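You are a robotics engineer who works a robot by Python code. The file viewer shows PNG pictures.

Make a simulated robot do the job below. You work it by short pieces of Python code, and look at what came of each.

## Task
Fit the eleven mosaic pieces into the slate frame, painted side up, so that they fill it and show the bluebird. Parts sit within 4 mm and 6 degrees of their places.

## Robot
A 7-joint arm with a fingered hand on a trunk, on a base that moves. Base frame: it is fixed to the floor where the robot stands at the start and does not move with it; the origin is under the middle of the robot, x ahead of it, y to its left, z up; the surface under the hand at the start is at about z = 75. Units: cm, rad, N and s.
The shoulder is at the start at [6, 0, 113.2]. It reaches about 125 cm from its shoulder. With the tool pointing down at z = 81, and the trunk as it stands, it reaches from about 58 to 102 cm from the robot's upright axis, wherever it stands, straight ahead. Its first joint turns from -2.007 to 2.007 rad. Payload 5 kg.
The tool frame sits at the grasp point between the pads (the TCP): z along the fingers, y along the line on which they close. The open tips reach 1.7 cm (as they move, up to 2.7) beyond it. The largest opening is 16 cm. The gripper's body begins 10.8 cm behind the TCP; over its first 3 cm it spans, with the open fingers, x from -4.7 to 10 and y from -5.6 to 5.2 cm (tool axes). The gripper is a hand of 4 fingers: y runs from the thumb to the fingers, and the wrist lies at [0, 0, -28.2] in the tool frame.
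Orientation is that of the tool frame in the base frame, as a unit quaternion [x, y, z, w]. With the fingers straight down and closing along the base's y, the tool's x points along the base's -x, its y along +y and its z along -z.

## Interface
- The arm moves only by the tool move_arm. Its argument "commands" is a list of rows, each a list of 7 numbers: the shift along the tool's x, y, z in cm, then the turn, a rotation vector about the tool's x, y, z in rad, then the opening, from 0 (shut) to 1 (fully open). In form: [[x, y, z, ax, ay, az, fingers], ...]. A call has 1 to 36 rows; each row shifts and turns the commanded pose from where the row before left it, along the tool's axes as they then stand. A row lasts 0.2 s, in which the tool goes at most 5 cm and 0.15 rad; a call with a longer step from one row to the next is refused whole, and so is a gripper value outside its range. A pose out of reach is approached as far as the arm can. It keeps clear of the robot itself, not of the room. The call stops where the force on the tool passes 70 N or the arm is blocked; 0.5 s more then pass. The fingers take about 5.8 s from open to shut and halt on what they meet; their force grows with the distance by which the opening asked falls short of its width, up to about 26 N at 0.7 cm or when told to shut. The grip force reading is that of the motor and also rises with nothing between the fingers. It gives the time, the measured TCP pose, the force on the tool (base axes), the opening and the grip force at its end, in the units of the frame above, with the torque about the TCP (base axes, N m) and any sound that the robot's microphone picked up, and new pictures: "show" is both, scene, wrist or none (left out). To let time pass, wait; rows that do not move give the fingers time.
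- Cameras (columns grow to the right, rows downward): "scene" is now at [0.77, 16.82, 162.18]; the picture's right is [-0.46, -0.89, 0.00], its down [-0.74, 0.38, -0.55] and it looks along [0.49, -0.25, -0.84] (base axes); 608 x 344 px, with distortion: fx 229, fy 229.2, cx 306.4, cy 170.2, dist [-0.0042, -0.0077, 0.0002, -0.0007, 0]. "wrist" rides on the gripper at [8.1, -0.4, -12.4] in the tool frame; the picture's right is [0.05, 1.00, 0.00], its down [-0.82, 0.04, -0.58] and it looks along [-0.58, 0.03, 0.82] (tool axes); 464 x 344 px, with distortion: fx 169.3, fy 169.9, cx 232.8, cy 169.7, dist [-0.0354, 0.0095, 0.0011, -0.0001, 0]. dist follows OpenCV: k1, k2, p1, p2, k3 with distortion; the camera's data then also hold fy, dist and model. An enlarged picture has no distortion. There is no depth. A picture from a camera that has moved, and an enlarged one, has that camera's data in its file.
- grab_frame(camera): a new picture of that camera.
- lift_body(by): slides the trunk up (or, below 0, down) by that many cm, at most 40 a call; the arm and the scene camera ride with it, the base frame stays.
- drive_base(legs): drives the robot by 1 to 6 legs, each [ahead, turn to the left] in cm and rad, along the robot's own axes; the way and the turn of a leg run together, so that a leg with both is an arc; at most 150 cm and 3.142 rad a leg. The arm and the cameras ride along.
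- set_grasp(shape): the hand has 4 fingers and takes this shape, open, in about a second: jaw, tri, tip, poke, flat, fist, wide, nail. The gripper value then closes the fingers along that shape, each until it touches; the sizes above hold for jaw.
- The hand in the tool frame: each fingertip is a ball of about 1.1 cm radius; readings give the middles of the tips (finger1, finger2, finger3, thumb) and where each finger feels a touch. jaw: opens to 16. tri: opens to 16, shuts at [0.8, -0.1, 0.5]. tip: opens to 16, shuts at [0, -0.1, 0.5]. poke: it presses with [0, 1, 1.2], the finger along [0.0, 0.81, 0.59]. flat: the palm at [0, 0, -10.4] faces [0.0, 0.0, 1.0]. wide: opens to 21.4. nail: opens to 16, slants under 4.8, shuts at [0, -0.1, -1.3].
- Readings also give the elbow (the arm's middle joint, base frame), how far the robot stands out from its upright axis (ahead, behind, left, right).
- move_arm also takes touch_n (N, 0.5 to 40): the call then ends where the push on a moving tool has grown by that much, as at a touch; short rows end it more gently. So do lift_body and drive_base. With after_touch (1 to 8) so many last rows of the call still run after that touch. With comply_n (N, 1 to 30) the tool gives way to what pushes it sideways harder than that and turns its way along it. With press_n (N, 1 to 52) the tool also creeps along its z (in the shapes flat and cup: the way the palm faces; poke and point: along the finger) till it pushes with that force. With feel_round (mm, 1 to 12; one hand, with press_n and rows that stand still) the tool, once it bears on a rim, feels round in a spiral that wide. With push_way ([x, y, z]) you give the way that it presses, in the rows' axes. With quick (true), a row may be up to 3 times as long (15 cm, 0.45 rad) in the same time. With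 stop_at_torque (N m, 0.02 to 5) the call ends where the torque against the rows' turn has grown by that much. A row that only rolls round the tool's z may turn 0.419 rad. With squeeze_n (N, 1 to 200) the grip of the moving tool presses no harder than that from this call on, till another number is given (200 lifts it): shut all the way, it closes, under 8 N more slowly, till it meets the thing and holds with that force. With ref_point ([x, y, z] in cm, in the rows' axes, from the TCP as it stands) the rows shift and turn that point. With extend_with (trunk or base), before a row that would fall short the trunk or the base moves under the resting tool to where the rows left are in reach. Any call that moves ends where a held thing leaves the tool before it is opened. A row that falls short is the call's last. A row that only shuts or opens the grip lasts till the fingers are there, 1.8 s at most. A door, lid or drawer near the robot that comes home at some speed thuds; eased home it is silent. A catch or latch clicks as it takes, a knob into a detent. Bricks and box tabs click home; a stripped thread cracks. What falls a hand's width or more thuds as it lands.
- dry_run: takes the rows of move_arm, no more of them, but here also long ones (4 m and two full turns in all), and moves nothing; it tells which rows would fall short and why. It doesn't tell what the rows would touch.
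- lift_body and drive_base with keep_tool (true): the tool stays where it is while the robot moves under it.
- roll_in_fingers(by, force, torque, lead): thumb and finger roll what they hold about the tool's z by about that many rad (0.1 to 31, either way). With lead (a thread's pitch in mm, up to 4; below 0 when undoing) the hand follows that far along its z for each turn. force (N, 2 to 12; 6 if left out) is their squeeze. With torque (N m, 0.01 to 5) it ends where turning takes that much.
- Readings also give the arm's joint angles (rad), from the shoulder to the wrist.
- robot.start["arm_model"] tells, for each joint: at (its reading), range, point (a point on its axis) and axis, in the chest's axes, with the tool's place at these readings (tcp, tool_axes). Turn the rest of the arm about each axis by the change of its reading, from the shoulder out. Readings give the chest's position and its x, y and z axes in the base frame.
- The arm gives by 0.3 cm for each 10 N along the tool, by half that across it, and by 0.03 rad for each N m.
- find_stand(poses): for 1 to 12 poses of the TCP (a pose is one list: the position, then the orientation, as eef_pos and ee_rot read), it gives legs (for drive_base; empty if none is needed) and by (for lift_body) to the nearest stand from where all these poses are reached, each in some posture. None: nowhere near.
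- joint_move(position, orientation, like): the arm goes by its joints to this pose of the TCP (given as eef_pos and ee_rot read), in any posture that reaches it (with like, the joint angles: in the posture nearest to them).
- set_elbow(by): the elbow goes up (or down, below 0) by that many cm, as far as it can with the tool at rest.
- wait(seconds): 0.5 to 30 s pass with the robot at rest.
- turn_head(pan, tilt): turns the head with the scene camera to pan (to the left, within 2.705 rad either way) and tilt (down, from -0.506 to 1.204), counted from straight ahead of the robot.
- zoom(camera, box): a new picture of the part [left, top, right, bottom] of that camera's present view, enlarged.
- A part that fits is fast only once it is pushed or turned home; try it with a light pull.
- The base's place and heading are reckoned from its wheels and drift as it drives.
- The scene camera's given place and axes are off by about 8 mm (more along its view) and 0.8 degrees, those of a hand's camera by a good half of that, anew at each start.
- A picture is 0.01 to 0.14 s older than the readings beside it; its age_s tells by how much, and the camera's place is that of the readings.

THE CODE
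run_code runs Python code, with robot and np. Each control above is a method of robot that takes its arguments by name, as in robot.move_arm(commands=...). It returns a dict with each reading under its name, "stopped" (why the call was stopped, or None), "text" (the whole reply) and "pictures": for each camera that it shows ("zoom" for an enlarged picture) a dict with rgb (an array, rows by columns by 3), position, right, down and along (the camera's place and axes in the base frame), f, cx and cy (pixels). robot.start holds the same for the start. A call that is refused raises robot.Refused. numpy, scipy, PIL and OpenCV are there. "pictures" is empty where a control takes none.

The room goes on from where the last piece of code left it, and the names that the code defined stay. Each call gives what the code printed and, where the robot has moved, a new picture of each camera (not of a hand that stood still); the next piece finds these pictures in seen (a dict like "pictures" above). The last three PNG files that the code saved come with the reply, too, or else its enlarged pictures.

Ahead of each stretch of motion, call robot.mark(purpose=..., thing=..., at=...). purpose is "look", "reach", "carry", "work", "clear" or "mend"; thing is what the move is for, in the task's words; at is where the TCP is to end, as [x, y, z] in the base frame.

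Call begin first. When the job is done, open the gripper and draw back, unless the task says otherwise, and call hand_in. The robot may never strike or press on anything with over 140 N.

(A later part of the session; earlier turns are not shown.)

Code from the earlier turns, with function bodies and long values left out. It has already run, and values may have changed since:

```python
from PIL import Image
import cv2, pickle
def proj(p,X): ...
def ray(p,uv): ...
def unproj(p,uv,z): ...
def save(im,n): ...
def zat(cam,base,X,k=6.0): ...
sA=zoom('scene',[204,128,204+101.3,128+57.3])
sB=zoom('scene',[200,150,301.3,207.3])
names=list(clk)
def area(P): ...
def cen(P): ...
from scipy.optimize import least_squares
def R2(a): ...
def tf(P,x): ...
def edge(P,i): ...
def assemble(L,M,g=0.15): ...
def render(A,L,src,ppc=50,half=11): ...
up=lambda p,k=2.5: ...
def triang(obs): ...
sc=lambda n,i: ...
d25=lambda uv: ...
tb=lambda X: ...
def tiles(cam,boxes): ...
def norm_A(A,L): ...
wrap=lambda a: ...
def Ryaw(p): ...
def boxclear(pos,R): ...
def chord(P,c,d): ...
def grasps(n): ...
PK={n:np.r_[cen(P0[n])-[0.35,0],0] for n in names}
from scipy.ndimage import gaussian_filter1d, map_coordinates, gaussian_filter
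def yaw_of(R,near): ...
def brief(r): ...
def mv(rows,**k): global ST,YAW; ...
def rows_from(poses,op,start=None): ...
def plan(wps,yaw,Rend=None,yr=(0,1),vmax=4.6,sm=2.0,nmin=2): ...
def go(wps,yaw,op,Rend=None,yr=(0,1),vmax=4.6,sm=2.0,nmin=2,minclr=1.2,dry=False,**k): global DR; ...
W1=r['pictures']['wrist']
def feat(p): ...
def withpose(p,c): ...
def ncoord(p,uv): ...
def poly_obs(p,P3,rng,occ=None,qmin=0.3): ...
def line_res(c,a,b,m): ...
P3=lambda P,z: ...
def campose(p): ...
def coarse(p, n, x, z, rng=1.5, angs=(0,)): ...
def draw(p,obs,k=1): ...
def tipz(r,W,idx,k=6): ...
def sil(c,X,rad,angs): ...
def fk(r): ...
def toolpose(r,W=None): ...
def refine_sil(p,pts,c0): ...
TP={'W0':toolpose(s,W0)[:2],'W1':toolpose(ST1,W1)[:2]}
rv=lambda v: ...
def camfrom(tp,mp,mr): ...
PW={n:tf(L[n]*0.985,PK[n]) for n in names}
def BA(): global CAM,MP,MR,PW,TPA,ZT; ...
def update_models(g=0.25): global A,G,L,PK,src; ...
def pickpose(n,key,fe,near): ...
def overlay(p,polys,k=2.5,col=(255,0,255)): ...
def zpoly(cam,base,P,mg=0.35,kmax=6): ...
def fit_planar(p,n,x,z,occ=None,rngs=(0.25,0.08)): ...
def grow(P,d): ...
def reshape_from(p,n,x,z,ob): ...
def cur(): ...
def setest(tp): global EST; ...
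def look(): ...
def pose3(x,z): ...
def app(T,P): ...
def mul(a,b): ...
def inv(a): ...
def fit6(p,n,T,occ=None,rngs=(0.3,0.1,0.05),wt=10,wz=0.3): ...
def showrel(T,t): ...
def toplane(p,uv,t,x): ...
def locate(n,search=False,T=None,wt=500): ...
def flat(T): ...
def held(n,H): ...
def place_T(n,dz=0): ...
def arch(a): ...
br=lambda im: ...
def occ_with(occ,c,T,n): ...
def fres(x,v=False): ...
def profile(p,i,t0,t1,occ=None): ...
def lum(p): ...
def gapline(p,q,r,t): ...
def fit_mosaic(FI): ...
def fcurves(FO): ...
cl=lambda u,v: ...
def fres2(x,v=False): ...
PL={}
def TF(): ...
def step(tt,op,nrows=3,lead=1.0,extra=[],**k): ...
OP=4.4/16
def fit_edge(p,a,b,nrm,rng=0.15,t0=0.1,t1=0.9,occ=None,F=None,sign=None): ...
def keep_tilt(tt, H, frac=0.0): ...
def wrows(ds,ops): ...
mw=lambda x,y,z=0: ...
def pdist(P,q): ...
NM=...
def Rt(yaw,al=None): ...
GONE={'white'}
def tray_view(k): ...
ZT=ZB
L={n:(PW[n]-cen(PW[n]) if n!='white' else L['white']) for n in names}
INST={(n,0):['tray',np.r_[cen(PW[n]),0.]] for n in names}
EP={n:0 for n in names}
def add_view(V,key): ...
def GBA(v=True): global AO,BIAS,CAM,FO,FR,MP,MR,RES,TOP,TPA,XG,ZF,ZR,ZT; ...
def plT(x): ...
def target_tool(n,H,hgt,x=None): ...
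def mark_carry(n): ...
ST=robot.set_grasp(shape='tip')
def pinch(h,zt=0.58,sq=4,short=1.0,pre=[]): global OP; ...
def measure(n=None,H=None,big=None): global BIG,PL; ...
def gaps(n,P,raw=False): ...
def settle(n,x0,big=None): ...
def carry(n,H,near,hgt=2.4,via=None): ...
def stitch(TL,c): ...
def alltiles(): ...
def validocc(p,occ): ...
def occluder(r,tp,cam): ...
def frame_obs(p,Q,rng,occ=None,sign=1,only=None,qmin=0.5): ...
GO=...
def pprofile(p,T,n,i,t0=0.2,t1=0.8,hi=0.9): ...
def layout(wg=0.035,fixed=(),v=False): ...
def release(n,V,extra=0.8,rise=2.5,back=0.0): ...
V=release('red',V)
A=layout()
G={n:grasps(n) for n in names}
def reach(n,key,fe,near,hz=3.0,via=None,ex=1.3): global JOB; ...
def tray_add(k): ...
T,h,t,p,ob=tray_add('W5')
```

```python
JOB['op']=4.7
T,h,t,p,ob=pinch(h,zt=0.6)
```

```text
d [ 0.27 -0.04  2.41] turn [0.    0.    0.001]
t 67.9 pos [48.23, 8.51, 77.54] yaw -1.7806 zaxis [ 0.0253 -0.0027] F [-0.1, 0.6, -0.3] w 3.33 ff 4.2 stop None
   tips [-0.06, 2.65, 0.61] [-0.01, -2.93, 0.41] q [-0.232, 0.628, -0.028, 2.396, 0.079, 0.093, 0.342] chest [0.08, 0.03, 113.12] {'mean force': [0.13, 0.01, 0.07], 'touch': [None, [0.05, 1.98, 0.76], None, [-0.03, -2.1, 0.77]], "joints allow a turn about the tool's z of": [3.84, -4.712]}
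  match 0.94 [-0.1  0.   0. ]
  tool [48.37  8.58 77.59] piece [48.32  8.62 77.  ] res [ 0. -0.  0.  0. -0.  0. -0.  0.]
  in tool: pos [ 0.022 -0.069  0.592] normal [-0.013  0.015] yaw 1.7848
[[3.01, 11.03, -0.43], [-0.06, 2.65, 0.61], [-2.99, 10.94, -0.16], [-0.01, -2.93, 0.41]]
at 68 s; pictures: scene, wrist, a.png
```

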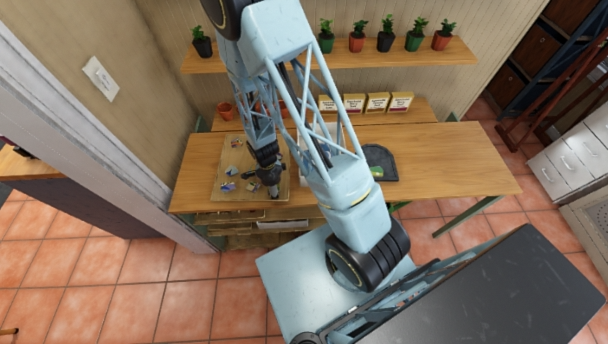

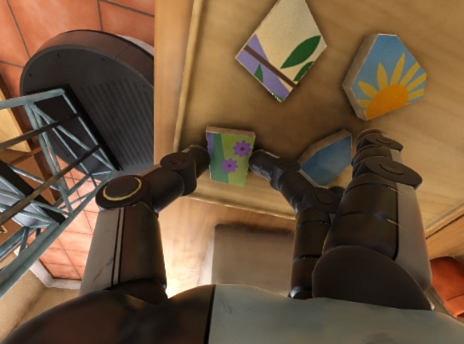

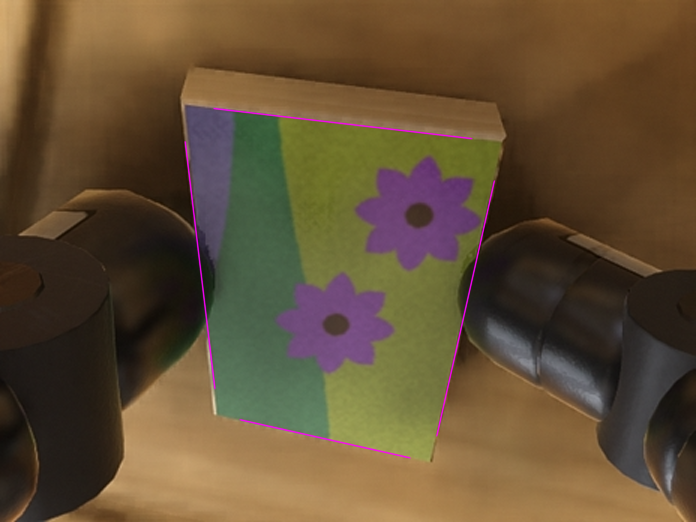

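```python
TEX={}
def tex_search(p,T,X,Nn,Dv,rng):
    F=feat(p); U=proj(p,app(T,X)); Ut=proj(p,app(T,X+0.05*np.c_[-Nn[:,1],Nn[:,0]]))-U; Ut/=np.linalg.norm(Ut,axis=1)[:,None]; un=np.c_[-Ut[:,1],Ut[:,0]]
    k=((proj(p,app(T,X+0.05*Nn))-U)*un).sum(1)/0.05; un*=np.sign(k)[:,None]; R=max(2.5,rng*np.abs(k).mean()); o=np.arange(-R-2,R+2.01,0.25); Q=U[:,None]+o[None,:,None]*un[:,None]
    pr=sum(np.stack([map_coordinates(F[...,c],[Q[...,1]+a*Ut[:,1:],Q[...,0]+a*Ut[:,:1]],order=1,mode='nearest') for c in range(3)],-1) for a in(-1.5,0,1.5))/3
    g=(gaussian_filter1d(pr,2.5,axis=1,order=1,mode='nearest')*Dv[:,None]).sum(-1)[:,8:-8]/0.25; o=o[8:-8]; j=g.argmax(1); ok=(j>0)&(j<len(o)-1); j=np.clip(j,1,len(o)-2); i=np.arange(len(X))
    dj=0.5*(g[i,j-1]-g[i,j+1])/(g[i,j-1]-2*g[i,j]+g[i,j+1]-1e-12); H,W=F.shape[:2]
    ok&=(g[i,j]>0.012)&(U>4).all(1)&(U<[W-5,H-5]).all(1)
    return U+(o[j]+0.25*dj)[:,None]*un,un,ok
def make_tex(n,p,T):
    ppc=50; u=np.arange(-200,200)/ppc; XY=np.stack(np.meshgrid(u,u,indexing='ij'),-1); U=proj(p,app(T,XY.reshape(-1,2))).reshape(400,400,2); F=feat(p)
    I=np.stack([map_coordinates(F[...,c],[U[...,1],U[...,0]],order=1,mode='nearest') for c in range(3)],-1)
    gx=gaussian_filter(I,(1.2,1.2,0),order=(1,0,0)); gy=gaussian_filter(I,(1.2,1.2,0),order=(0,1,0)); mag=np.sqrt((gx**2+gy**2).sum(-1))
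    a,b,c=[gaussian_filter(v,2.5) for v in((gx*gx).sum(-1),(gx*gy).sum(-1),(gy*gy).sum(-1))]; th=0.5*np.arctan2(2*b,a-c); coh=np.hypot(a-c,2*b)/(a+c+1e-9)
    m=np.zeros((400,400),np.uint8); cv2.fillPoly(m,[(L[n][:,::-1]*ppc+200).round().astype(np.int32)],1); m=cv2.erode(m,np.ones((15,15),np.uint8))
    S=mag*(m>0)*(coh>0.85); pts=[]
    while S.max()>0.022 and len(pts)<260:
        i,j=np.unravel_index(S.argmax(),S.shape); pts.append((i,j)); S[max(i-6,0):i+7,max(j-6,0):j+7]=0
    if len(pts)<10: TEX.pop(n,None); return
    i,j=np.array(pts).T; X=XY[i,j]; Nn=np.c_[np.cos(th[i,j]),np.sin(th[i,j])]; Dv=gx[i,j]*Nn[:,:1]+gy[i,j]*Nn[:,1:]; Dv/=np.linalg.norm(Dv,axis=1)[:,None]
    Um,un,ok=tex_search(p,T,X,Nn,Dv,0.03); d=ray(p,Um)@T[1]; o=T[1].T@(p['position']-T[0]); X=(o-d*(o[2]/d[:,2])[:,None])[:,:2]
    TEX[n]=(X[ok],Nn[ok],Dv[ok]); print('  pattern points',ok.sum())
def fit6(p,n,T,occ=None,rngs=(0.25,0.1,0.04),wt=10,wz=0.3):
    c=campose(p); T0=T; x=np.zeros(6); mk=lambda x:(T0[0]+x[:3],rv(x[3:])@T0[1])
    for rg in rngs:
        ob=poly_obs(p,app(mk(x),L[n]),rg,occ); ft=lambda x:np.zeros(0)
        if n in TEX:
            X,Nn,Dv=TEX[n]; Um,un,ok=tex_search(p,mk(x),X,Nn,Dv,min(rg,0.15))
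            if occ is not None: ok&=~occ(app(mk(x),X))
            ft=lambda x:0.5*((proj(p,app(mk(x),X[ok]))-Um[ok])*un[ok]).sum(1)
        fe=lambda x:np.concatenate([line_res(c,*edge(app(mk(x),L[n]),m['i']),m) for m in ob]+[np.zeros(0)])
        rr=least_squares(lambda x:np.r_[fe(x),ft(x),x*[.3,.3,wz,wt,wt,1]],x,loss='soft_l1',f_scale=0.3,x_scale=[1,1,1,.1,.1,.1]); x=rr.x
    if n in TEX: print('  pattern used',ok.sum(),'median px %.2f'%np.median(abs(2*ft(x))))
    return mk(x),ob,fe(x)
def tex_here(n):
    B,t,c,occ=look(); k=list(TP)[-1]; T=pose3(PK[n],ZT); make_tex(n,zpoly('wrist',withpose(B,CAM[k]),app(T,L[n]),0.8),T)
import glob,os
fs=sorted(glob.glob('*_zoom.png'),key=os.path.getmtime); print(fs[-3:]); im=Image.open(fs[-2]); print(im.info)
```

```text
[]
Traceback (most recent call last):
  File "code62", line 39, in <module>
    fs=sorted(glob.glob('*_zoom.png'),key=os.path.getmtime); print(fs[-3:]); im=Image.open(fs[-2]); print(im.info)
                                                                                           ~~^^^^
IndexError: list index out of range
at 68 s; pictures: none, as the robot has not moved
```

```python
B,t,c,occ=look(); big=stitch(alltiles(),c); xx=np.zeros(6); tp=lambda x:(t[0]+x[:3],rv(x[3:6])@t[1])
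for rg in (0.3,0.12,0.05):
    c=camfrom(tp(xx),MP,MR); q=withpose(big,c); oc=validocc(q,occluder(ST,tp(xx),c))
    ob=[(n,m) for n in ('sun','branch','sky') for m in poly_obs(q,P3(PW[n],ZT),rg,oc,0.5)]
    f=lambda x:np.concatenate([line_res(camfrom(tp(x),MP,MR),*edge(P3(PW[n],ZT),m['i']),m) for n,m in ob]+[x[:3]/0.3,x[3:]/0.004])
    rr=least_squares(f,xx,loss='cauchy',f_scale=0.7,x_scale='jac'); xx=rr.x
print(xx.round(3),rr.fun.round(1)); q=withpose(p,camfrom(tp(xx),MP,MR))
x,ob,e=fit_planar(q,'purple',PK['purple'],ZT,None,(0.12,0.03,0.02)); print(x-PK['purple'],e.round(1))
make_tex('purple',q,pose3(x,ZT)); h=showrel(pose3(x,ZT),tp(xx))
mark_carry('purple')
r=mv(wrows([[0,0,0.4],[0,0,0.8],[0,0,0.8]],[OP*16]*3))
T,h,t,p,ob=held('purple',h)
```

```text
[ 0.014 -0.043 -0.057  0.    -0.    -0.001] [-0.1 -0.1 -0.1  0.6  0.4  0.1  0.   0.   0.2 -0.1  0.3 -0.   1.1  0.1
  3.8 -0.2  0.   0.  -0.1 -0.1  0.  -0.1 -0.2  0.1 -0.  -0.2]
[0.00543389 0.01328411 0.00259977] [-1.7 -0.5  0.1  0.3 -0.6 -1.3 -0.1  0.2]
  pattern points 108
  in tool: pos [-0.045 -0.068  0.711] normal [0.002 0.026] yaw 1.7840
t 68.9 pos [48.3, 8.71, 79.56] yaw -1.7806 zaxis [ 0.0253 -0.0027] F [-0.1, 0.1, 0.1] w 3.33 ff 4.3 stop None
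   tips [-0.06, 2.65, 0.61] [-0.01, -2.93, 0.41] q [-0.239, 0.579, -0.035, 2.403, 0.079, 0.133, 0.344] chest [0.07, 0.03, 113.12] {'touch': [None, [0.07, 1.97, 0.83], None, [0.08, -2.06, 0.65]], "joints allow a turn about the tool's z of": [3.84, -4.712]}
  match 0.95 [-0.    0.05  0.  ]
  pattern used 104 median px 0.06
  tool [48.38  8.69 79.62] piece [48.33  8.66 78.9 ] res [-0.2 -0.2  0.   0.3 -0.6  0.2  0.   0.2]
  in tool: pos [-0.04  -0.064  0.71 ] normal [-0.003  0.023] yaw 1.7839
at 69 s; pictures: scene, wrist, a.png
```

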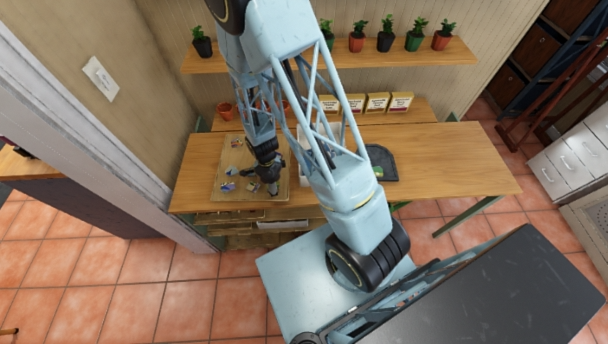

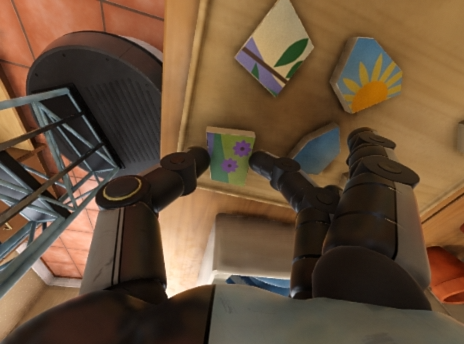

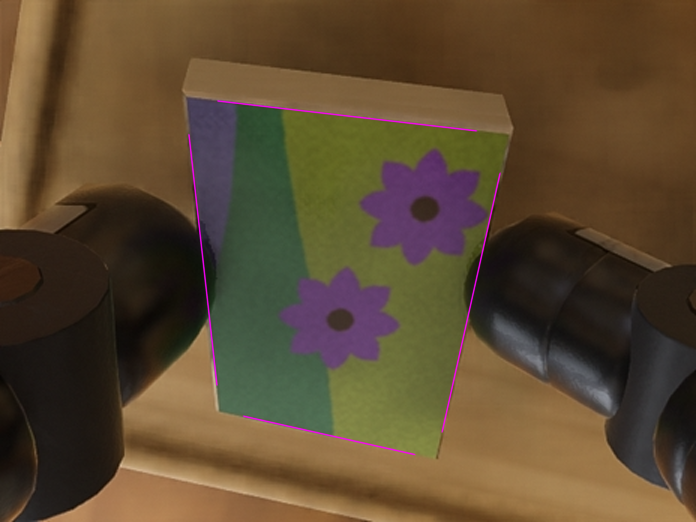

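```python
def go(wps,yaw,op,Rend=None,yr=(0,1),vmax=4.6,sm=2.0,nmin=2,minclr=1.2,dry=False,**k):
    ps=plan(wps,yaw,Rend,yr,vmax,sm,nmin); rows=rows_from(ps,op)
    cl=min(boxclear(*q) for q in ps); print('rows',len(rows),'box clearance %.1f'%cl)
    dr=robot.dry_run(commands=[[float(x) for x in q] for q in (rows if len(rows)<=36 else rows_from(ps[::-2][::-1],op))])
    assert dr['text'].startswith('every row is in reach'),dr['text']
    if dry: return ps
    assert cl>minclr
    while rows:
        r=mv(rows[:36],**k); rows=rows[36:]
        assert not r['stopped']
    return r
r=carry('purple',h,1.16,1.9,via=[[48.5,7,90.5],[48,-9,90.5],[42.5,-25,90.5]])
V=measure('purple',h)
```

```text
[ 31.89 -40.3   80.14] 1.1698245785523491
rows 24 box clearance 3.5
t 74.2 pos [31.89, -40.5, 80.14] yaw 1.1693 zaxis [-0.0216  0.0073] F [-0.2, 0.3, 0.5] w 3.33 ff 4.5 stop None
   tips [-0.06, 2.65, 0.61] [-0.01, -2.93, 0.41] q [1.51, 0.709, 0.599, 2.26, -0.97, 0.476, -2.852] chest [0.07, 0.01, 113.09] {'touch': [None, [0.09, 1.89, 0.82], None, [0.17, -1.92, 0.67]], "joints allow a turn about the tool's z of": [6.283, -0.349]}
  pattern used 104 median px 0.07
  frame edges [0, 1, 3, 4, 6, 7] 13 piece edges 7 rms 0.24 corr [0.06 0.09 0.03] [ 0.0002  0.0005 -0.0003] sd [0.008 0.007 0.011]
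  held edges 4 rms 0.42 in tool [-0.047 -0.057  0.716] [-0.003  0.03 ]
  off place [ 0.186 -0.071 -0.001] bottom above floor 2.002 tilt [-0.0074  0.0033]
  gaps {'white': [0.2, 0.22], 'wall2': [-0.03, -0.02], 'wall3': [0.23, 0.25]}
at 74 s; pictures: scene, wrist, a.png
```

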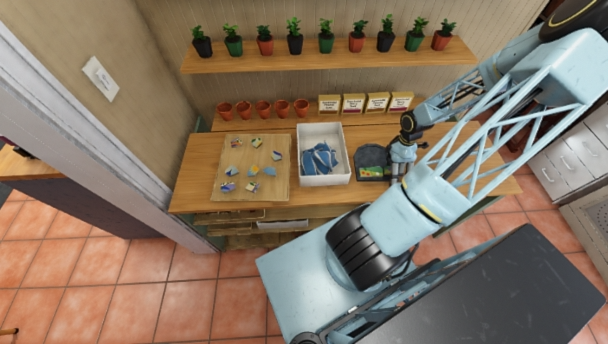

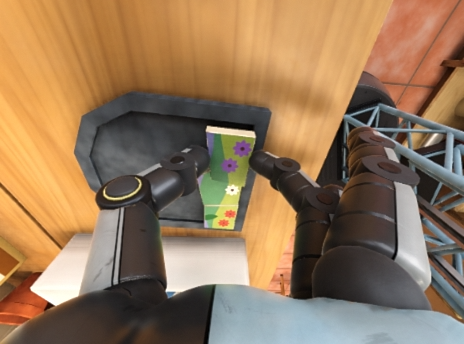

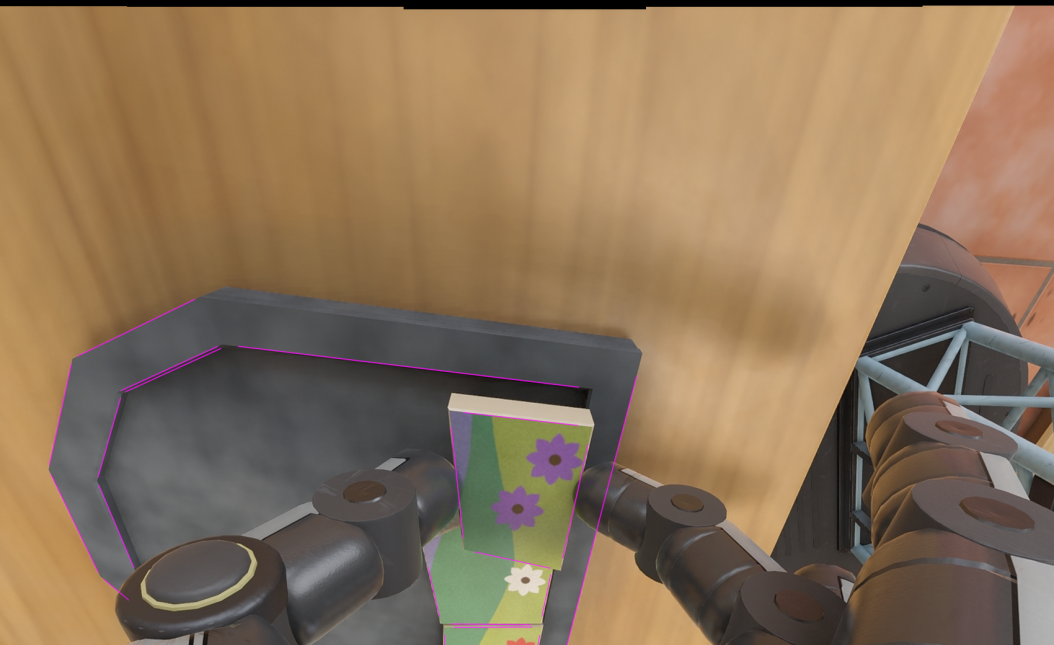

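```python
add_view(V,'F6')
r=step(keep_tilt(target_tool('purple',V['H'],0.75,A['purple']+[0.02,0.02,0]),V['H']),OP,3,1.8)
V=measure('purple',V['H'])
```

```text
step [-0.11   0.163 -1.252] [-0.     -0.      0.0013]
t 75.3 pos [31.84, -40.23, 79.05] yaw 1.1677 zaxis [-0.0216  0.0073] F [-0.6, 0.4, -1.1] w 3.33 ff 4.2 stop None
   tips [-0.06, 2.65, 0.61] [-0.01, -2.93, 0.41] q [1.48, 0.726, 0.564, 2.262, -1.004, 0.45, -2.817] chest [0.07, 0.01, 113.09] {'touch': [None, [0.09, 1.88, 0.79], None, [0.01, -2.08, 0.65]], "joints allow a turn about the tool's z of": [6.283, -0.349]}
  pattern used 104 median px 0.08
  frame edges [0, 1, 3, 4, 6, 7] 13 piece edges 8 rms 0.24 corr [ 0.04  0.04 -0.02] [-0.0007  0.0008 -0.    ] sd [0.007 0.006 0.01 ]
  held edges 4 rms 0.54 in tool [-0.049 -0.057  0.72 ] [-0.004  0.028]
  off place [ 0.038  0.077 -0.002] bottom above floor 0.695 tilt [-0.0057  0.0047]
  gaps {'white': [0.08, 0.09], 'wall2': [0.11, 0.12], 'wall3': [0.07, 0.1]}
at 75 s; pictures: scene, wrist, a.png
```

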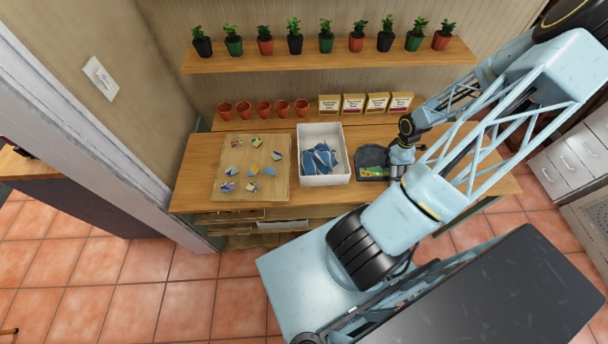

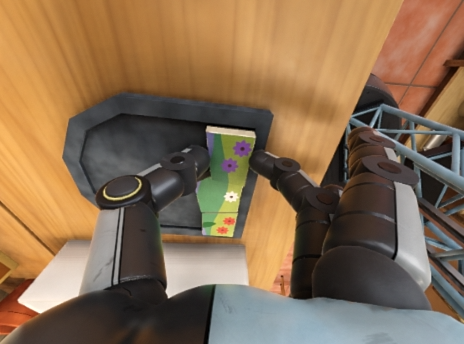

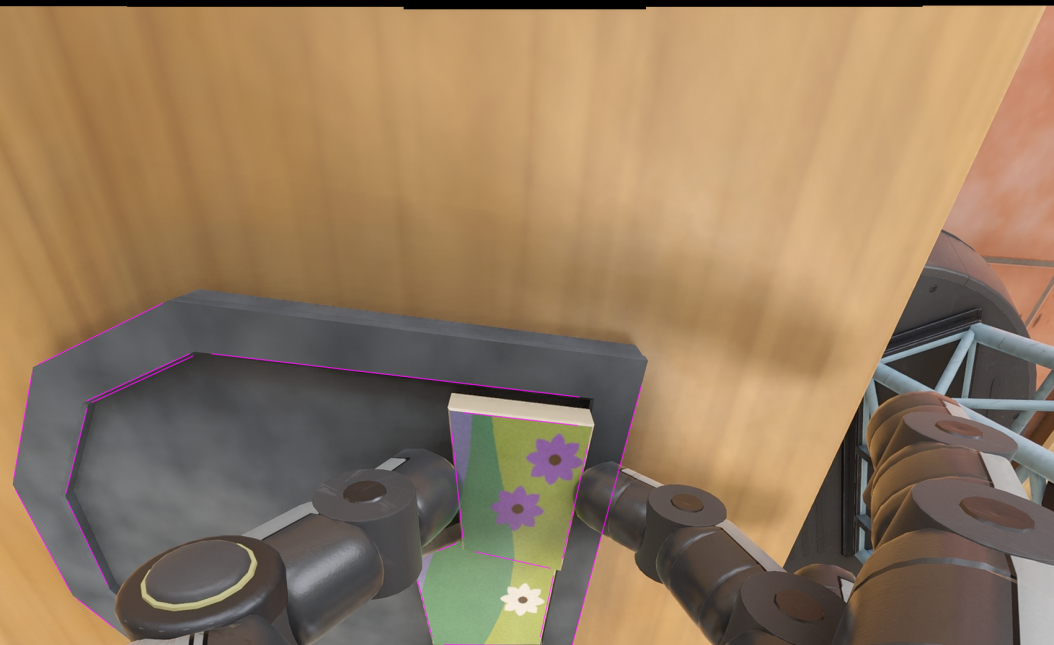

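```python
r=step(keep_tilt(target_tool('purple',V['H'],0.22,A['purple']+[0.0,0.0,0]),V['H']),OP,2,1.0)
V=measure('purple',V['H'])
```

```text
step [-0.072 -0.045 -0.475] [-0.      0.      0.0019]
t 76.0 pos [31.83, -40.35, 78.57] yaw 1.1766 zaxis [-0.0227  0.0089] F [0.5, 0.6, -0.6] w 3.33 ff 4.0 stop None
   tips [-0.06, 2.65, 0.61] [-0.01, -2.93, 0.41] q [1.475, 0.731, 0.553, 2.264, -1.016, 0.442, -2.815] chest [0.08, 0.0, 113.09] {'touch': [None, [0.08, 1.89, 0.79], None, [0.04, -1.97, 0.78]], "joints allow a turn about the tool's z of": [6.283, -0.349]}
  pattern used 104 median px 0.08
  frame edges [0, 1, 3, 4, 6, 7] 16 piece edges 8 rms 0.22 corr [ 0.03  0.09 -0.01] [-0.001  -0.0001 -0.0007] sd [0.007 0.006 0.009]
  held edges 4 rms 0.52 in tool [-0.049 -0.057  0.719] [-0.003  0.03 ]
  off place [-0.054  0.053  0.005] bottom above floor 0.284 tilt [-0.008   0.0032]
  gaps {'white': [0.13, 0.11], 'wall2': [0.11, 0.09], 'wall3': [0.0, -0.01]}
at 76 s; pictures: scene, wrist, a.png
```

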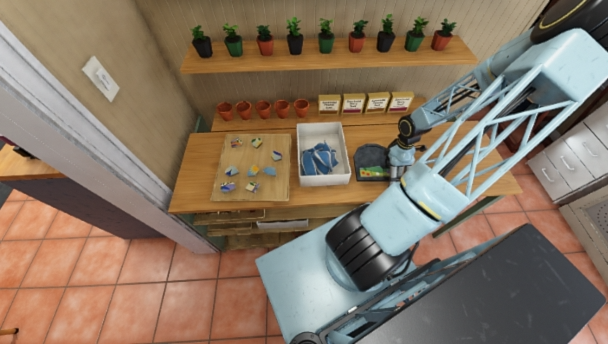

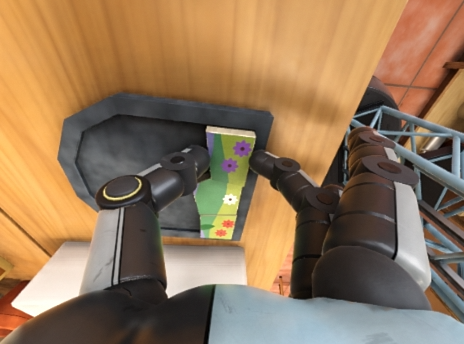

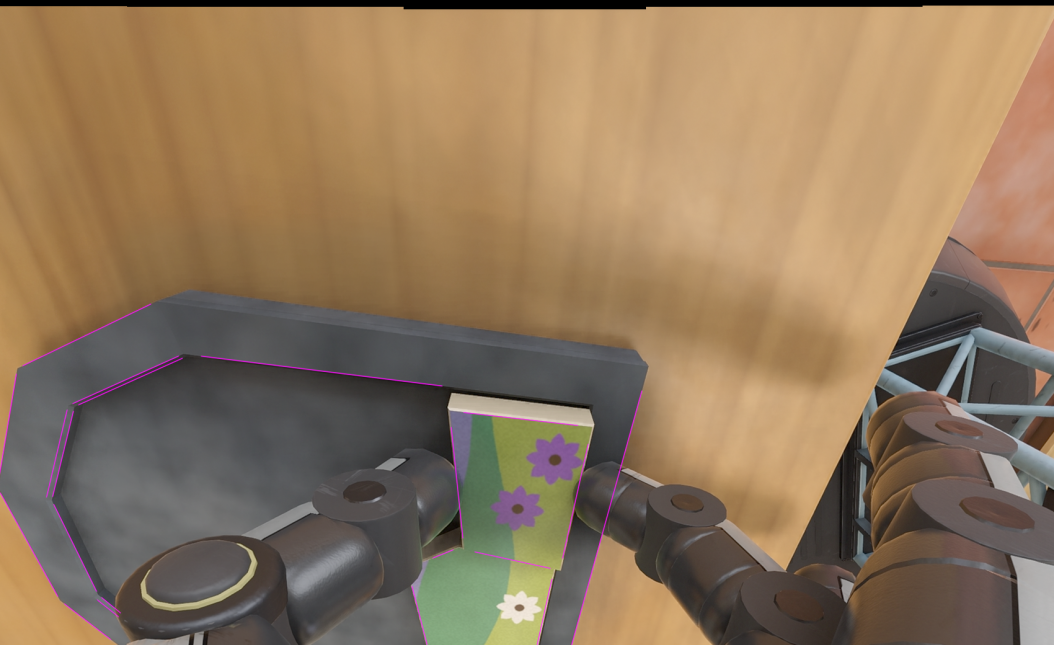

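```python
V=release('purple',V,extra=0.6)
add_view(V,'F7'); GBA(False); A=layout(); G={n:grasps(n) for n in names}; print({n:(PL[n]-A[n]).round(3).tolist() for n in PL})
```

```text
t 78.3 pos [31.79, -40.39, 80.96] yaw 1.1777 zaxis [-0.0233  0.0061] F [-0.5, 0.1, 0.2] w 4.32 ff 0.0 stop None
   tips [-0.04, 3.25, 0.69] [0.04, -3.56, 0.49] q [1.522, 0.691, 0.611, 2.271, -0.956, 0.483, -2.871] chest [0.08, -0.01, 113.09] {"joints allow a turn about the tool's z of": [6.283, -0.349]}
  shifted by [ 0.01 -0.21  0.  ]
  pattern used 106 median px 0.10
  frame edges [0, 1, 3, 4, 6, 7] 14 piece edges 9 rms 0.24 corr [0.03 0.1  0.02] [-0.0003 -0.0001  0.0005] sd [0.008 0.008 0.011]
  held edges 4 rms 0.63 in tool [-0.075 -0.228  3.531] [0.009 0.025]
  off place [-0.032  0.043  0.006] bottom above floor -0.067 tilt [-0.0017 -0.0065]
  gaps {'white': [0.12, 0.11], 'wall2': [0.11, 0.09], 'wall3': [0.02, 0.0]}
  SEATED purple off [-0.028  0.023  0.001] res [ 0.7 -0.  -0.8  0.2  0.1  0.5  0.2 -0.4]
px median 0.11 mount [ 0.1003  0.2579 -0.1172 -0.0033  0.0026  0.0042] ZT 76.793 ZR 76.650 FR [ 40.365 -38.789  -0.476] AO [ 10.179   2.584   7.789   6.89    3.372   9.28  -10.179] TOP 0.844+-0.005 bias [0.06 0.04] [0.13 0.06]
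seam 0.139 res sd 0.021 
{'white': [0.099, -0.005, -0.0], 'red': [0.031, -0.04, -0.003], 'purple': [-0.021, 0.031, 0.004]}
at 78 s; pictures: scene, wrist, a.png
```

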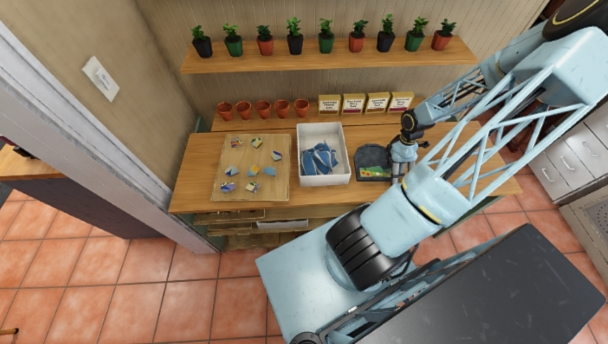

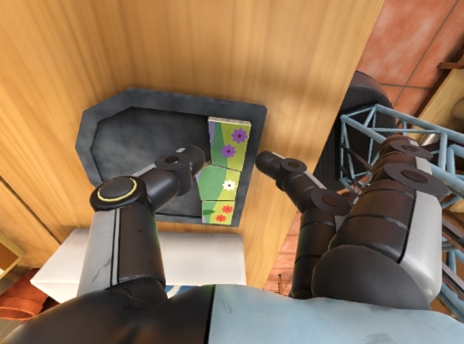

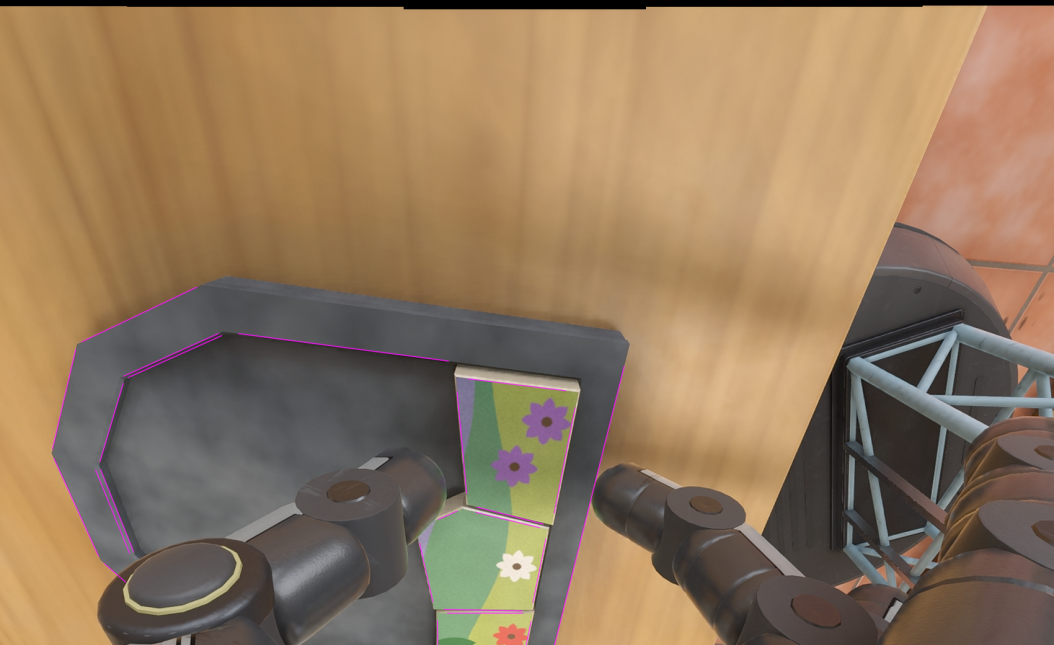

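```python
q=withpose(sB,CAM['S']); qa=withpose(sA,CAM['S'])
for z_ in (76.0,):
    TR=np.vstack([unproj(qa,d25([(327,91),(1310,88)]),z_),unproj(q,d25([(1337,757),(150,762)]),z_)])[:,:2]; print([tb(x) for x in TR])
TRI=grow(TR,-0.7)
for n in names:
    if n in GONE: continue
    for key,g in G[n].items():
        if g['mg']<0.4: continue
        d=np.array([np.cos(g['an']),np.sin(g['an'])]); o=[]
        for sg,e_ in zip((1,-1),g['e']):
            cs=[g['c']+sg*d*(g['w']/2+k) for k in (1.1,1.6,2.0)]
            pk=min((min(pdist(PW[k],tf(x,PK[n])) for x in cs),k) for k in names if k not in GONE and k!=n); rim=-pdist(TRI,tf(cs[1],PK[n]))
            pl={k:round(min(pdist(tf(L[k],A[k]),tf(x,A[n])) for x in cs),2) for k in names if k!=n}
            o.append('e%d tray: %s %.1f rim %.1f frame: %s'%(e_,pk[1],pk[0],rim,{k:v for k,v in pl.items() if v<1.4}))
        print(n,key,'w %.2f ang %.0f mg %.2f'%(g['w'],g['ang'],g['mg'])); print('   ','\n    '.join(o))
save(overlay(withpose(W1,CAM['W1']),[P3(TR,76),P3(TRI,76)]),'a.png')
```

```text
[array([73.8, 52. ]), array([72. , 18.9]), array([35.1, 20.7]), array([36.9, 53.6])]
breast (0, 3) w 4.24 ang 15 mg 1.72
    e3 tray: leafsun 6.9 rim 7.1 frame: {'wing': -1.73}
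    e0 tray: leafsun 8.4 rim 2.2 frame: {'white': -1.73}
breast (1, 4) w 5.02 ang 10 mg 1.22
    e4 tray: leafsun 10.5 rim 1.9 frame: {'tail': -1.51}
    e1 tray: leafsun 3.0 rim 3.4 frame: {'branch': -1.73}
leafsun (1, 4) w 4.80 ang 5 mg 0.94
    e4 tray: breast 3.1 rim 6.8 frame: {}
    e1 tray: wing 8.4 rim 3.8 frame: {'wing': -1.78}
wing (2, 5) w 5.20 ang 5 mg 0.78
    e5 tray: leafsun 6.7 rim 9.8 frame: {'leafsun': -1.68}
    e2 tray: sky 6.9 rim 1.7 frame: {'head': -1.75}
wing (1, 4) w 4.12 ang 13 mg 1.47
    e4 tray: sky 3.2 rim 8.6 frame: {'sun': -1.73}
    e1 tray: sky 9.3 rim 3.6 frame: {'breast': -1.74}
head (2, 5) w 4.75 ang 16 mg 1.64
    e5 tray: tail 8.8 rim 3.1 frame: {'branch': -1.33}
    e2 tray: tail 2.4 rim 8.4 frame: {'sky': -1.36}
head (1, 4) w 5.12 ang 10 mg 0.47
    e4 tray: tail 4.8 rim 1.9 frame: {'breast': -1.05, 'wing': 1.0}
    e1 tray: sun 4.5 rim 9.4 frame: {}
head (1, 3) w 4.95 ang 14 mg 0.56
    e3 tray: tail 2.9 rim 3.3 frame: {'breast': 1.14, 'wing': -0.96}
    e1 tray: sun 5.4 rim 8.8 frame: {}
sun (1, 4) w 4.01 ang 8 mg 1.52
    e4 tray: head 3.4 rim 12.5 frame: {}
    e1 tray: sky 1.6 rim 12.2 frame: {'wing': -1.74}
sky (2, 4) w 4.56 ang 20 mg 0.61
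    e4 tray: sun 2.9 rim 11.2 frame: {}
    e2 tray: wing 4.5 rim 4.4 frame: {'wing': 1.26, 'head': -1.28}
sky (1, 3) w 3.98 ang 2 mg 0.97
    e3 tray: branch 4.3 rim 8.9 frame: {}
    e1 tray: wing 1.8 rim 7.3 frame: {'wing': -1.78}
tail (2, 5) w 5.97 ang 7 mg 1.00
    e5 tray: head 7.4 rim 1.4 frame: {'breast': -1.5}
    e2 tray: branch 3.5 rim 6.9 frame: {}
tail (1, 3) w 4.18 ang 10 mg 1.84
    e3 tray: branch 6.7 rim 2.0 frame: {'purple': -1.73}
    e1 tray: head 1.8 rim 4.8 frame: {'leafsun': -1.75}
branch (1, 3) w 4.54 ang 4 mg 1.78
    e3 tray: sun 3.6 rim 7.2 frame: {'head': -1.78}
    e1 tray: sun 7.7 rim 3.8 frame: {'red': -1.77}
branch (0, 2) w 4.18 ang 4 mg 2.03
    e2 tray: tail 6.5 rim 2.1 frame: {}
    e0 tray: sun 2.2 rim 9.0 frame: {'breast': -1.74}
at 78 s; pictures: a.png
```

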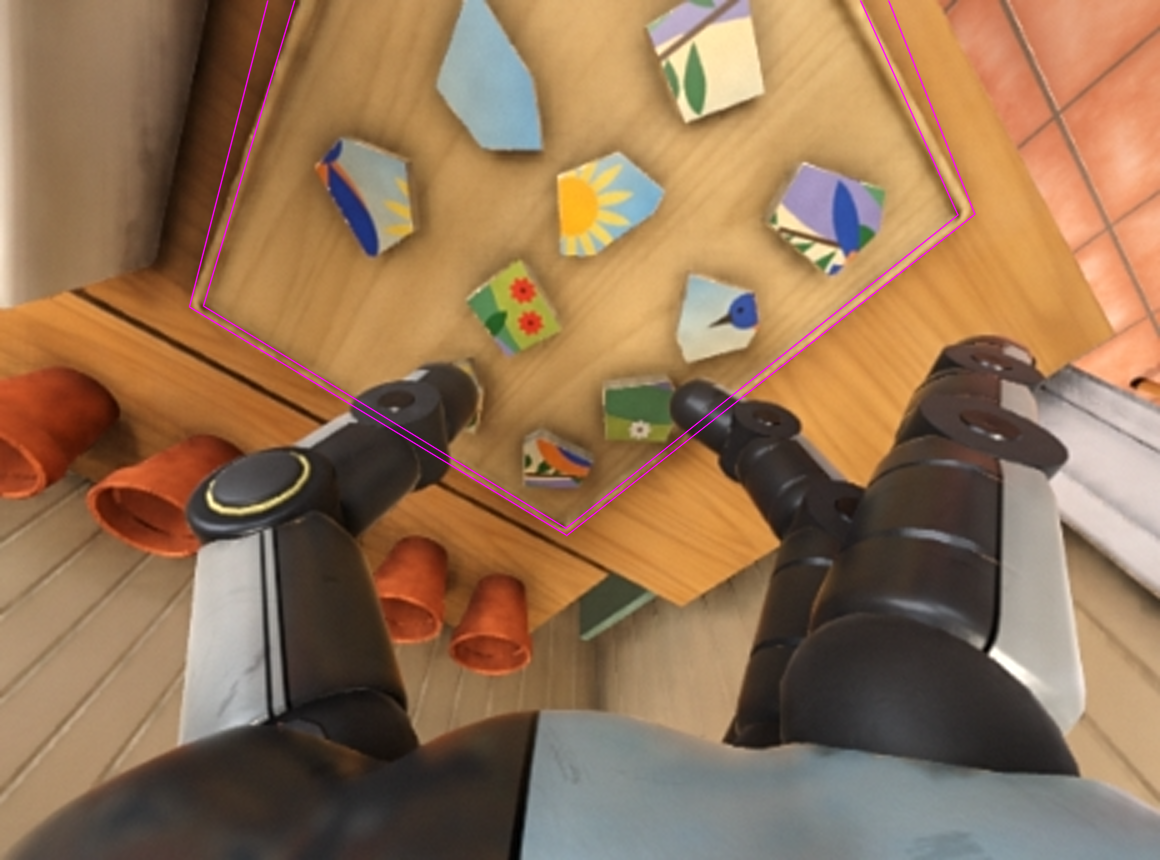

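```python
r=reach('tail',(2,5),5,-0.23,ex=0.9,via=[[44,-22,90],[57.5,24.5,90]])
T,h,t,p,ob=tray_add('W6'); tex_here('tail')
```

```text
rows 21 box clearance 3.0
t 83.0 pos [58.07, 25.61, 79.99] yaw -0.2085 zaxis [0.0045 0.0237] F [-0.2, 0.6, 0.0] w 6.83 ff 0.1 stop None
   tips [0.01, 4.48, 0.69] [-0.03, -4.64, 0.48] q [-0.157, 0.728, 0.353, 2.039, -0.511, 0.443, -0.469] chest [0.07, 0.03, 113.12] {"joints allow a turn about the tool's z of": [4.887, -3.142]}
  match 0.97 [-0.1   0.05 -0.  ]
  tool [58.05 25.53 80.01] piece [57.96 25.77 76.79] res [-0.2  0.1  0.2  0.2 -0.1 -0.1  0.4 -0.1 -0.2  0.8 -0.5  0.1]
  in tool: pos [0.138 0.13  3.218] normal [0.001 0.024] yaw 0.2127
px median 0.11 mount [ 0.0999  0.2488 -0.1141 -0.0032  0.0021  0.0045] ZT 76.792 ZR 76.649 FR [ 40.365 -38.787  -0.476] AO [ 10.178   2.584   7.788   6.891   3.372   9.28  -10.178] TOP 0.843+-0.005 bias [0.05 0.03] [0.12 0.06]
  res {'sun': 2.38, 'head': 0.27, 'tail': 0.1, 'branch': 0.54}
  match 0.97 [-0.1 -0.   0. ]
  tool [58.05 25.53 80.01] piece [57.97 25.76 76.79] res [-0.1  0.   0.1 -0.  -0.1  0.1  0.1 -0.1 -0.1  0.2  0.  -0.1]
  in tool: pos [0.128 0.127 3.224] normal [0.001 0.024] yaw 0.2108
  pattern points 155
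at 83 s; pictures: scene, wrist, a.png
```

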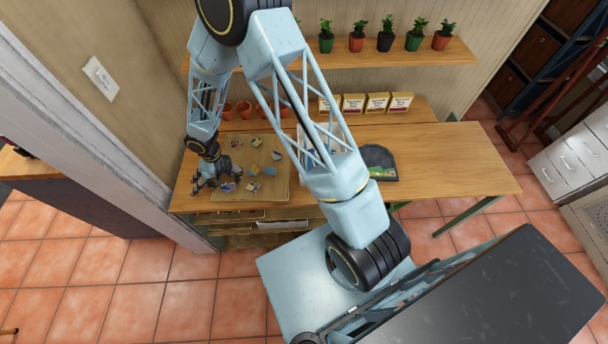

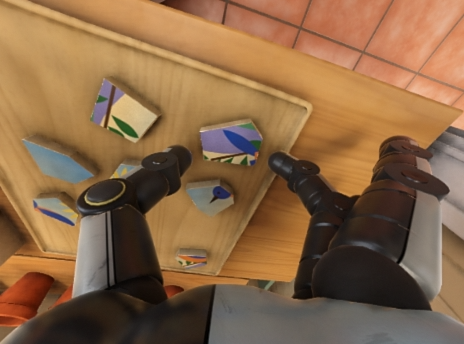

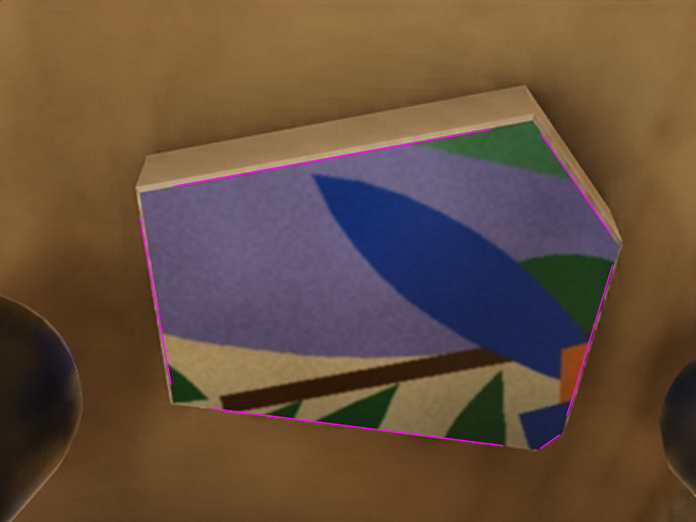

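```python
def grip_ok(h):
    tc=ST.get('touch'); assert tc and tc[1] and tc[3] and h[0][2]<0.76 and abs(h[1][0,2])<0.04,(tc,h)
T,h,t,p,ob=pinch(h,zt=0.56); grip_ok(h)
A=layout(fixed=list(PL)); print(gaps('tail',tf(L['tail'],A['tail'])))
mark_carry('tail'); r=carry('tail',h,-0.58,1.9,via=[[57.5,24.5,90.5],[47,-15,90.5]])
V=measure('tail',h)
```

```text
d [-0.02  0.06  2.66] turn [ 0.     0.    -0.001]
t 85.4 pos [58.31, 25.45, 77.49] yaw -0.2083 zaxis [0.0061 0.0195] F [0.9, -0.4, 1.9] w 5.64 ff 3.6 stop None
   tips [0.06, 3.73, 0.59] [-0.02, -4.27, 0.4] q [-0.187, 0.773, 0.316, 2.025, -0.534, 0.408, -0.452] chest [0.07, 0.03, 113.12] {'mean force': [-0.31, -0.88, 3.08], 'touch': [None, [0.07, 2.85, 0.68], None, [0.12, -3.98, 1.18]], "joints allow a turn about the tool's z of": [4.887, -3.142]}
  match 0.96 [-0.35 -0.15  0.  ]
  pattern used 152 median px 0.05
  tool [58.3  25.52 77.46] piece [57.9  25.51 76.82] res [-0.3 -0.1  0.2  0.  -0.4  0.5  0.2 -0.1 -0.   0.   0.  -0.2]
  in tool: pos [ 0.384 -0.106  0.642] normal [0.006 0.015] yaw 0.2101
[[2.93, 10.87, -0.27], [0.06, 3.73, 0.59], [-2.98, 10.96, -0.3], [-0.02, -4.27, 0.4]]
seam 0.126 res sd 0.027 
{'purple': [0.12, 0.21], 'white': [0.1, 0.09], 'wall2': [0.07, 0.01]}
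[ 36.29 -41.85  80.03] -0.5754835360638076
rows 22 box clearance 3.5
t 90.3 pos [36.18, -42.01, 79.64] yaw -0.5783 zaxis [-0.0003  0.0272] F [-0.5, 0.2, -1.3] w 5.64 ff 3.9 stop None
   tips [0.06, 3.73, 0.59] [0.04, -4.2, 0.44] q [1.176, 0.672, 0.258, 2.171, -0.412, 0.363, -1.576] chest [0.06, 0.03, 113.08] {'touch': [None, [0.12, 2.84, 0.68], None, [0.09, -3.15, 0.66]], "joints allow a turn about the tool's z of": [6.109, -2.094]}
  pattern used 152 median px 0.10
  frame edges [0, 1, 2, 4, 6, 7] 15 piece edges 13 rms 0.21 corr [0.02 0.04 0.  ] [-0.0003 -0.      0.0001] sd [0.009 0.008 0.008]
  held edges 6 rms 0.92 in tool [ 0.383 -0.091  0.646] [0.017 0.015]
  off place [-0.001 -0.058 -0.002] bottom above floor 1.409 tilt [-0.0045 -0.0062]
  gaps {'purple': [0.11, 0.21], 'white': [0.15, 0.14], 'wall2': [0.01, -0.04]}
at 90 s; pictures: scene, wrist, a.png
```

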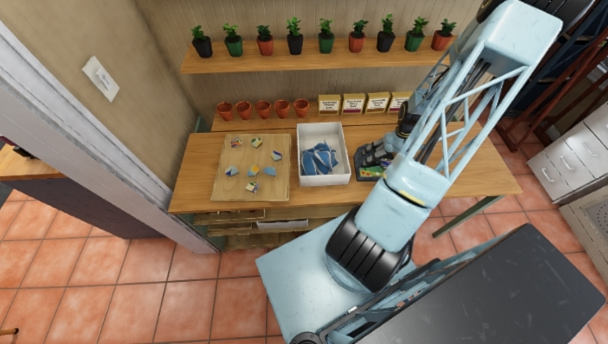

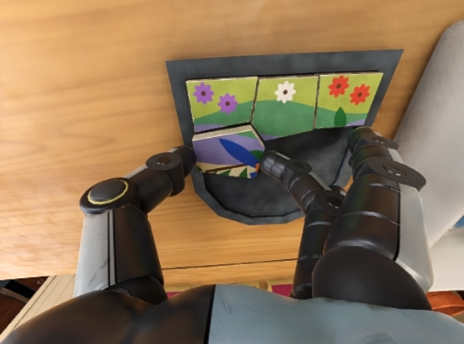

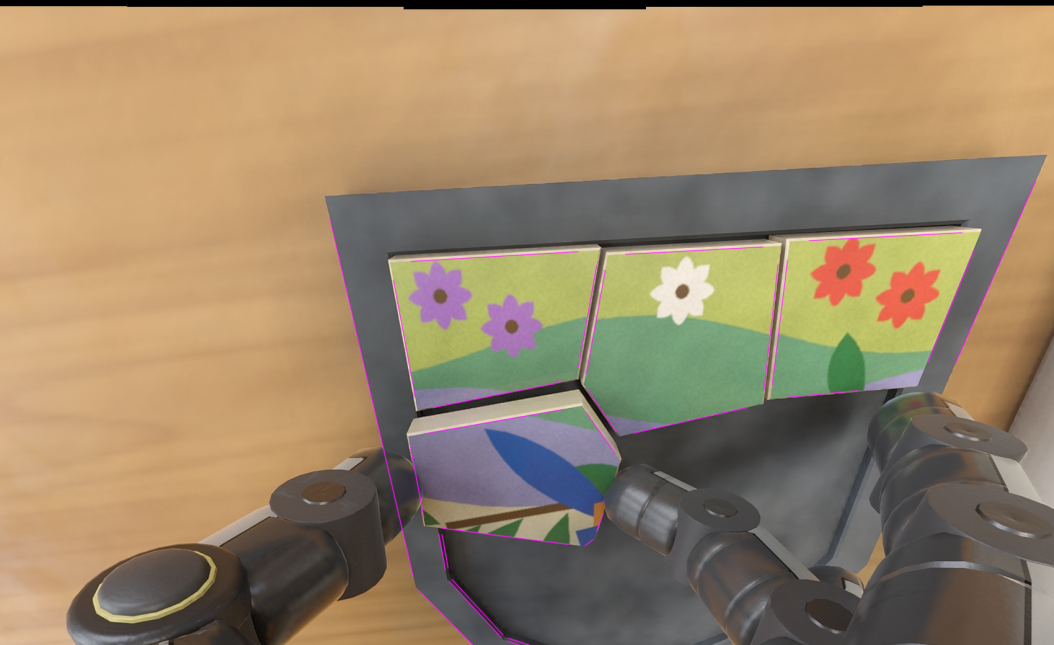

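```python
add_view(V,'F8'); GBA(False); V=measure('tail',V['H'],BIG)
def snug(n,g=0.08,gw=0.04):
    f=lambda x:np.concatenate([(v-gw)*1.5 if k.startswith('wall') else v-g for k,v in gaps(n,tf(L[n],x),True).items()]+[(x-A[n])*0.05])
    x=least_squares(f,A[n]).x; print('  snug',(x-A[n]).round(3),gaps(n,tf(L[n],x))); return x
xs=snug('tail',0.09,0.05)
r=step(keep_tilt(target_tool('tail',V['H'],0.55,xs),V['H']),OP,3,1.0)
V=measure('tail',V['H'])
```

```text
px median 0.11 mount [ 0.1007  0.2501 -0.1143 -0.0031  0.002   0.0045] ZT 76.793 ZR 76.649 FR [ 40.363 -38.79   -0.476] AO [ 10.178   2.584   7.788   6.892   3.373   9.281 -10.178] TOP 0.842+-0.005 bias [0.14 0.03] [0.11 0.06]
  pattern used 152 median px 0.11
  frame edges [0, 1, 2, 4, 6, 7] 15 piece edges 13 rms 0.19 corr [0.01 0.03 0.  ] [-0.0003 -0.0001  0.0002] sd [0.009 0.008 0.008]
  held edges 6 rms 0.88 in tool [ 0.38  -0.088  0.652] [0.017 0.015]
  off place [ 0.    -0.06  -0.002] bottom above floor 1.405 tilt [-0.0049 -0.0064]
  gaps {'purple': [0.11, 0.21], 'white': [0.15, 0.14], 'wall2': [0.01, -0.04]}
  snug [-0.055  0.003 -0.001] {'purple': [0.06, 0.15], 'white': [0.07, 0.06], 'wall2': [0.07, 0.01]}
  step [-0.027  0.079 -0.855] [-0.      0.      0.0006]
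t 91.2 pos [36.43, -41.78, 78.72] yaw -0.5783 zaxis [0.0011 0.0247] F [-0.3, -0.9, 0.0] w 5.64 ff 4.1 stop None
   tips [0.06, 3.73, 0.59] [0.04, -4.2, 0.44] q [1.162, 0.686, 0.246, 2.171, -0.417, 0.346, -1.566] chest [0.08, -0.01, 113.08] {'touch': [None, [0.13, 2.79, 0.69], None, [0.04, -3.24, 0.6]], "joints allow a turn about the tool's z of": [6.109, -2.094]}
  pattern used 152 median px 0.12
  frame edges [0, 1, 2, 4, 6, 7] 15 piece edges 11 rms 0.19 corr [0.04 0.05 0.02] [-0.     -0.0003  0.0001] sd [0.009 0.008 0.008]
  held edges 6 rms 1.04 in tool [ 0.377 -0.092  0.653] [0.016 0.015]
  off place [ 0.072  0.173 -0.002] bottom above floor 0.570 tilt [-0.0054 -0.0063]
  gaps {'purple': [0.21, 0.31], 'white': [0.02, -0.0], 'wall2': [0.24, 0.19]}
at 91 s; pictures: scene, wrist, a.png
```

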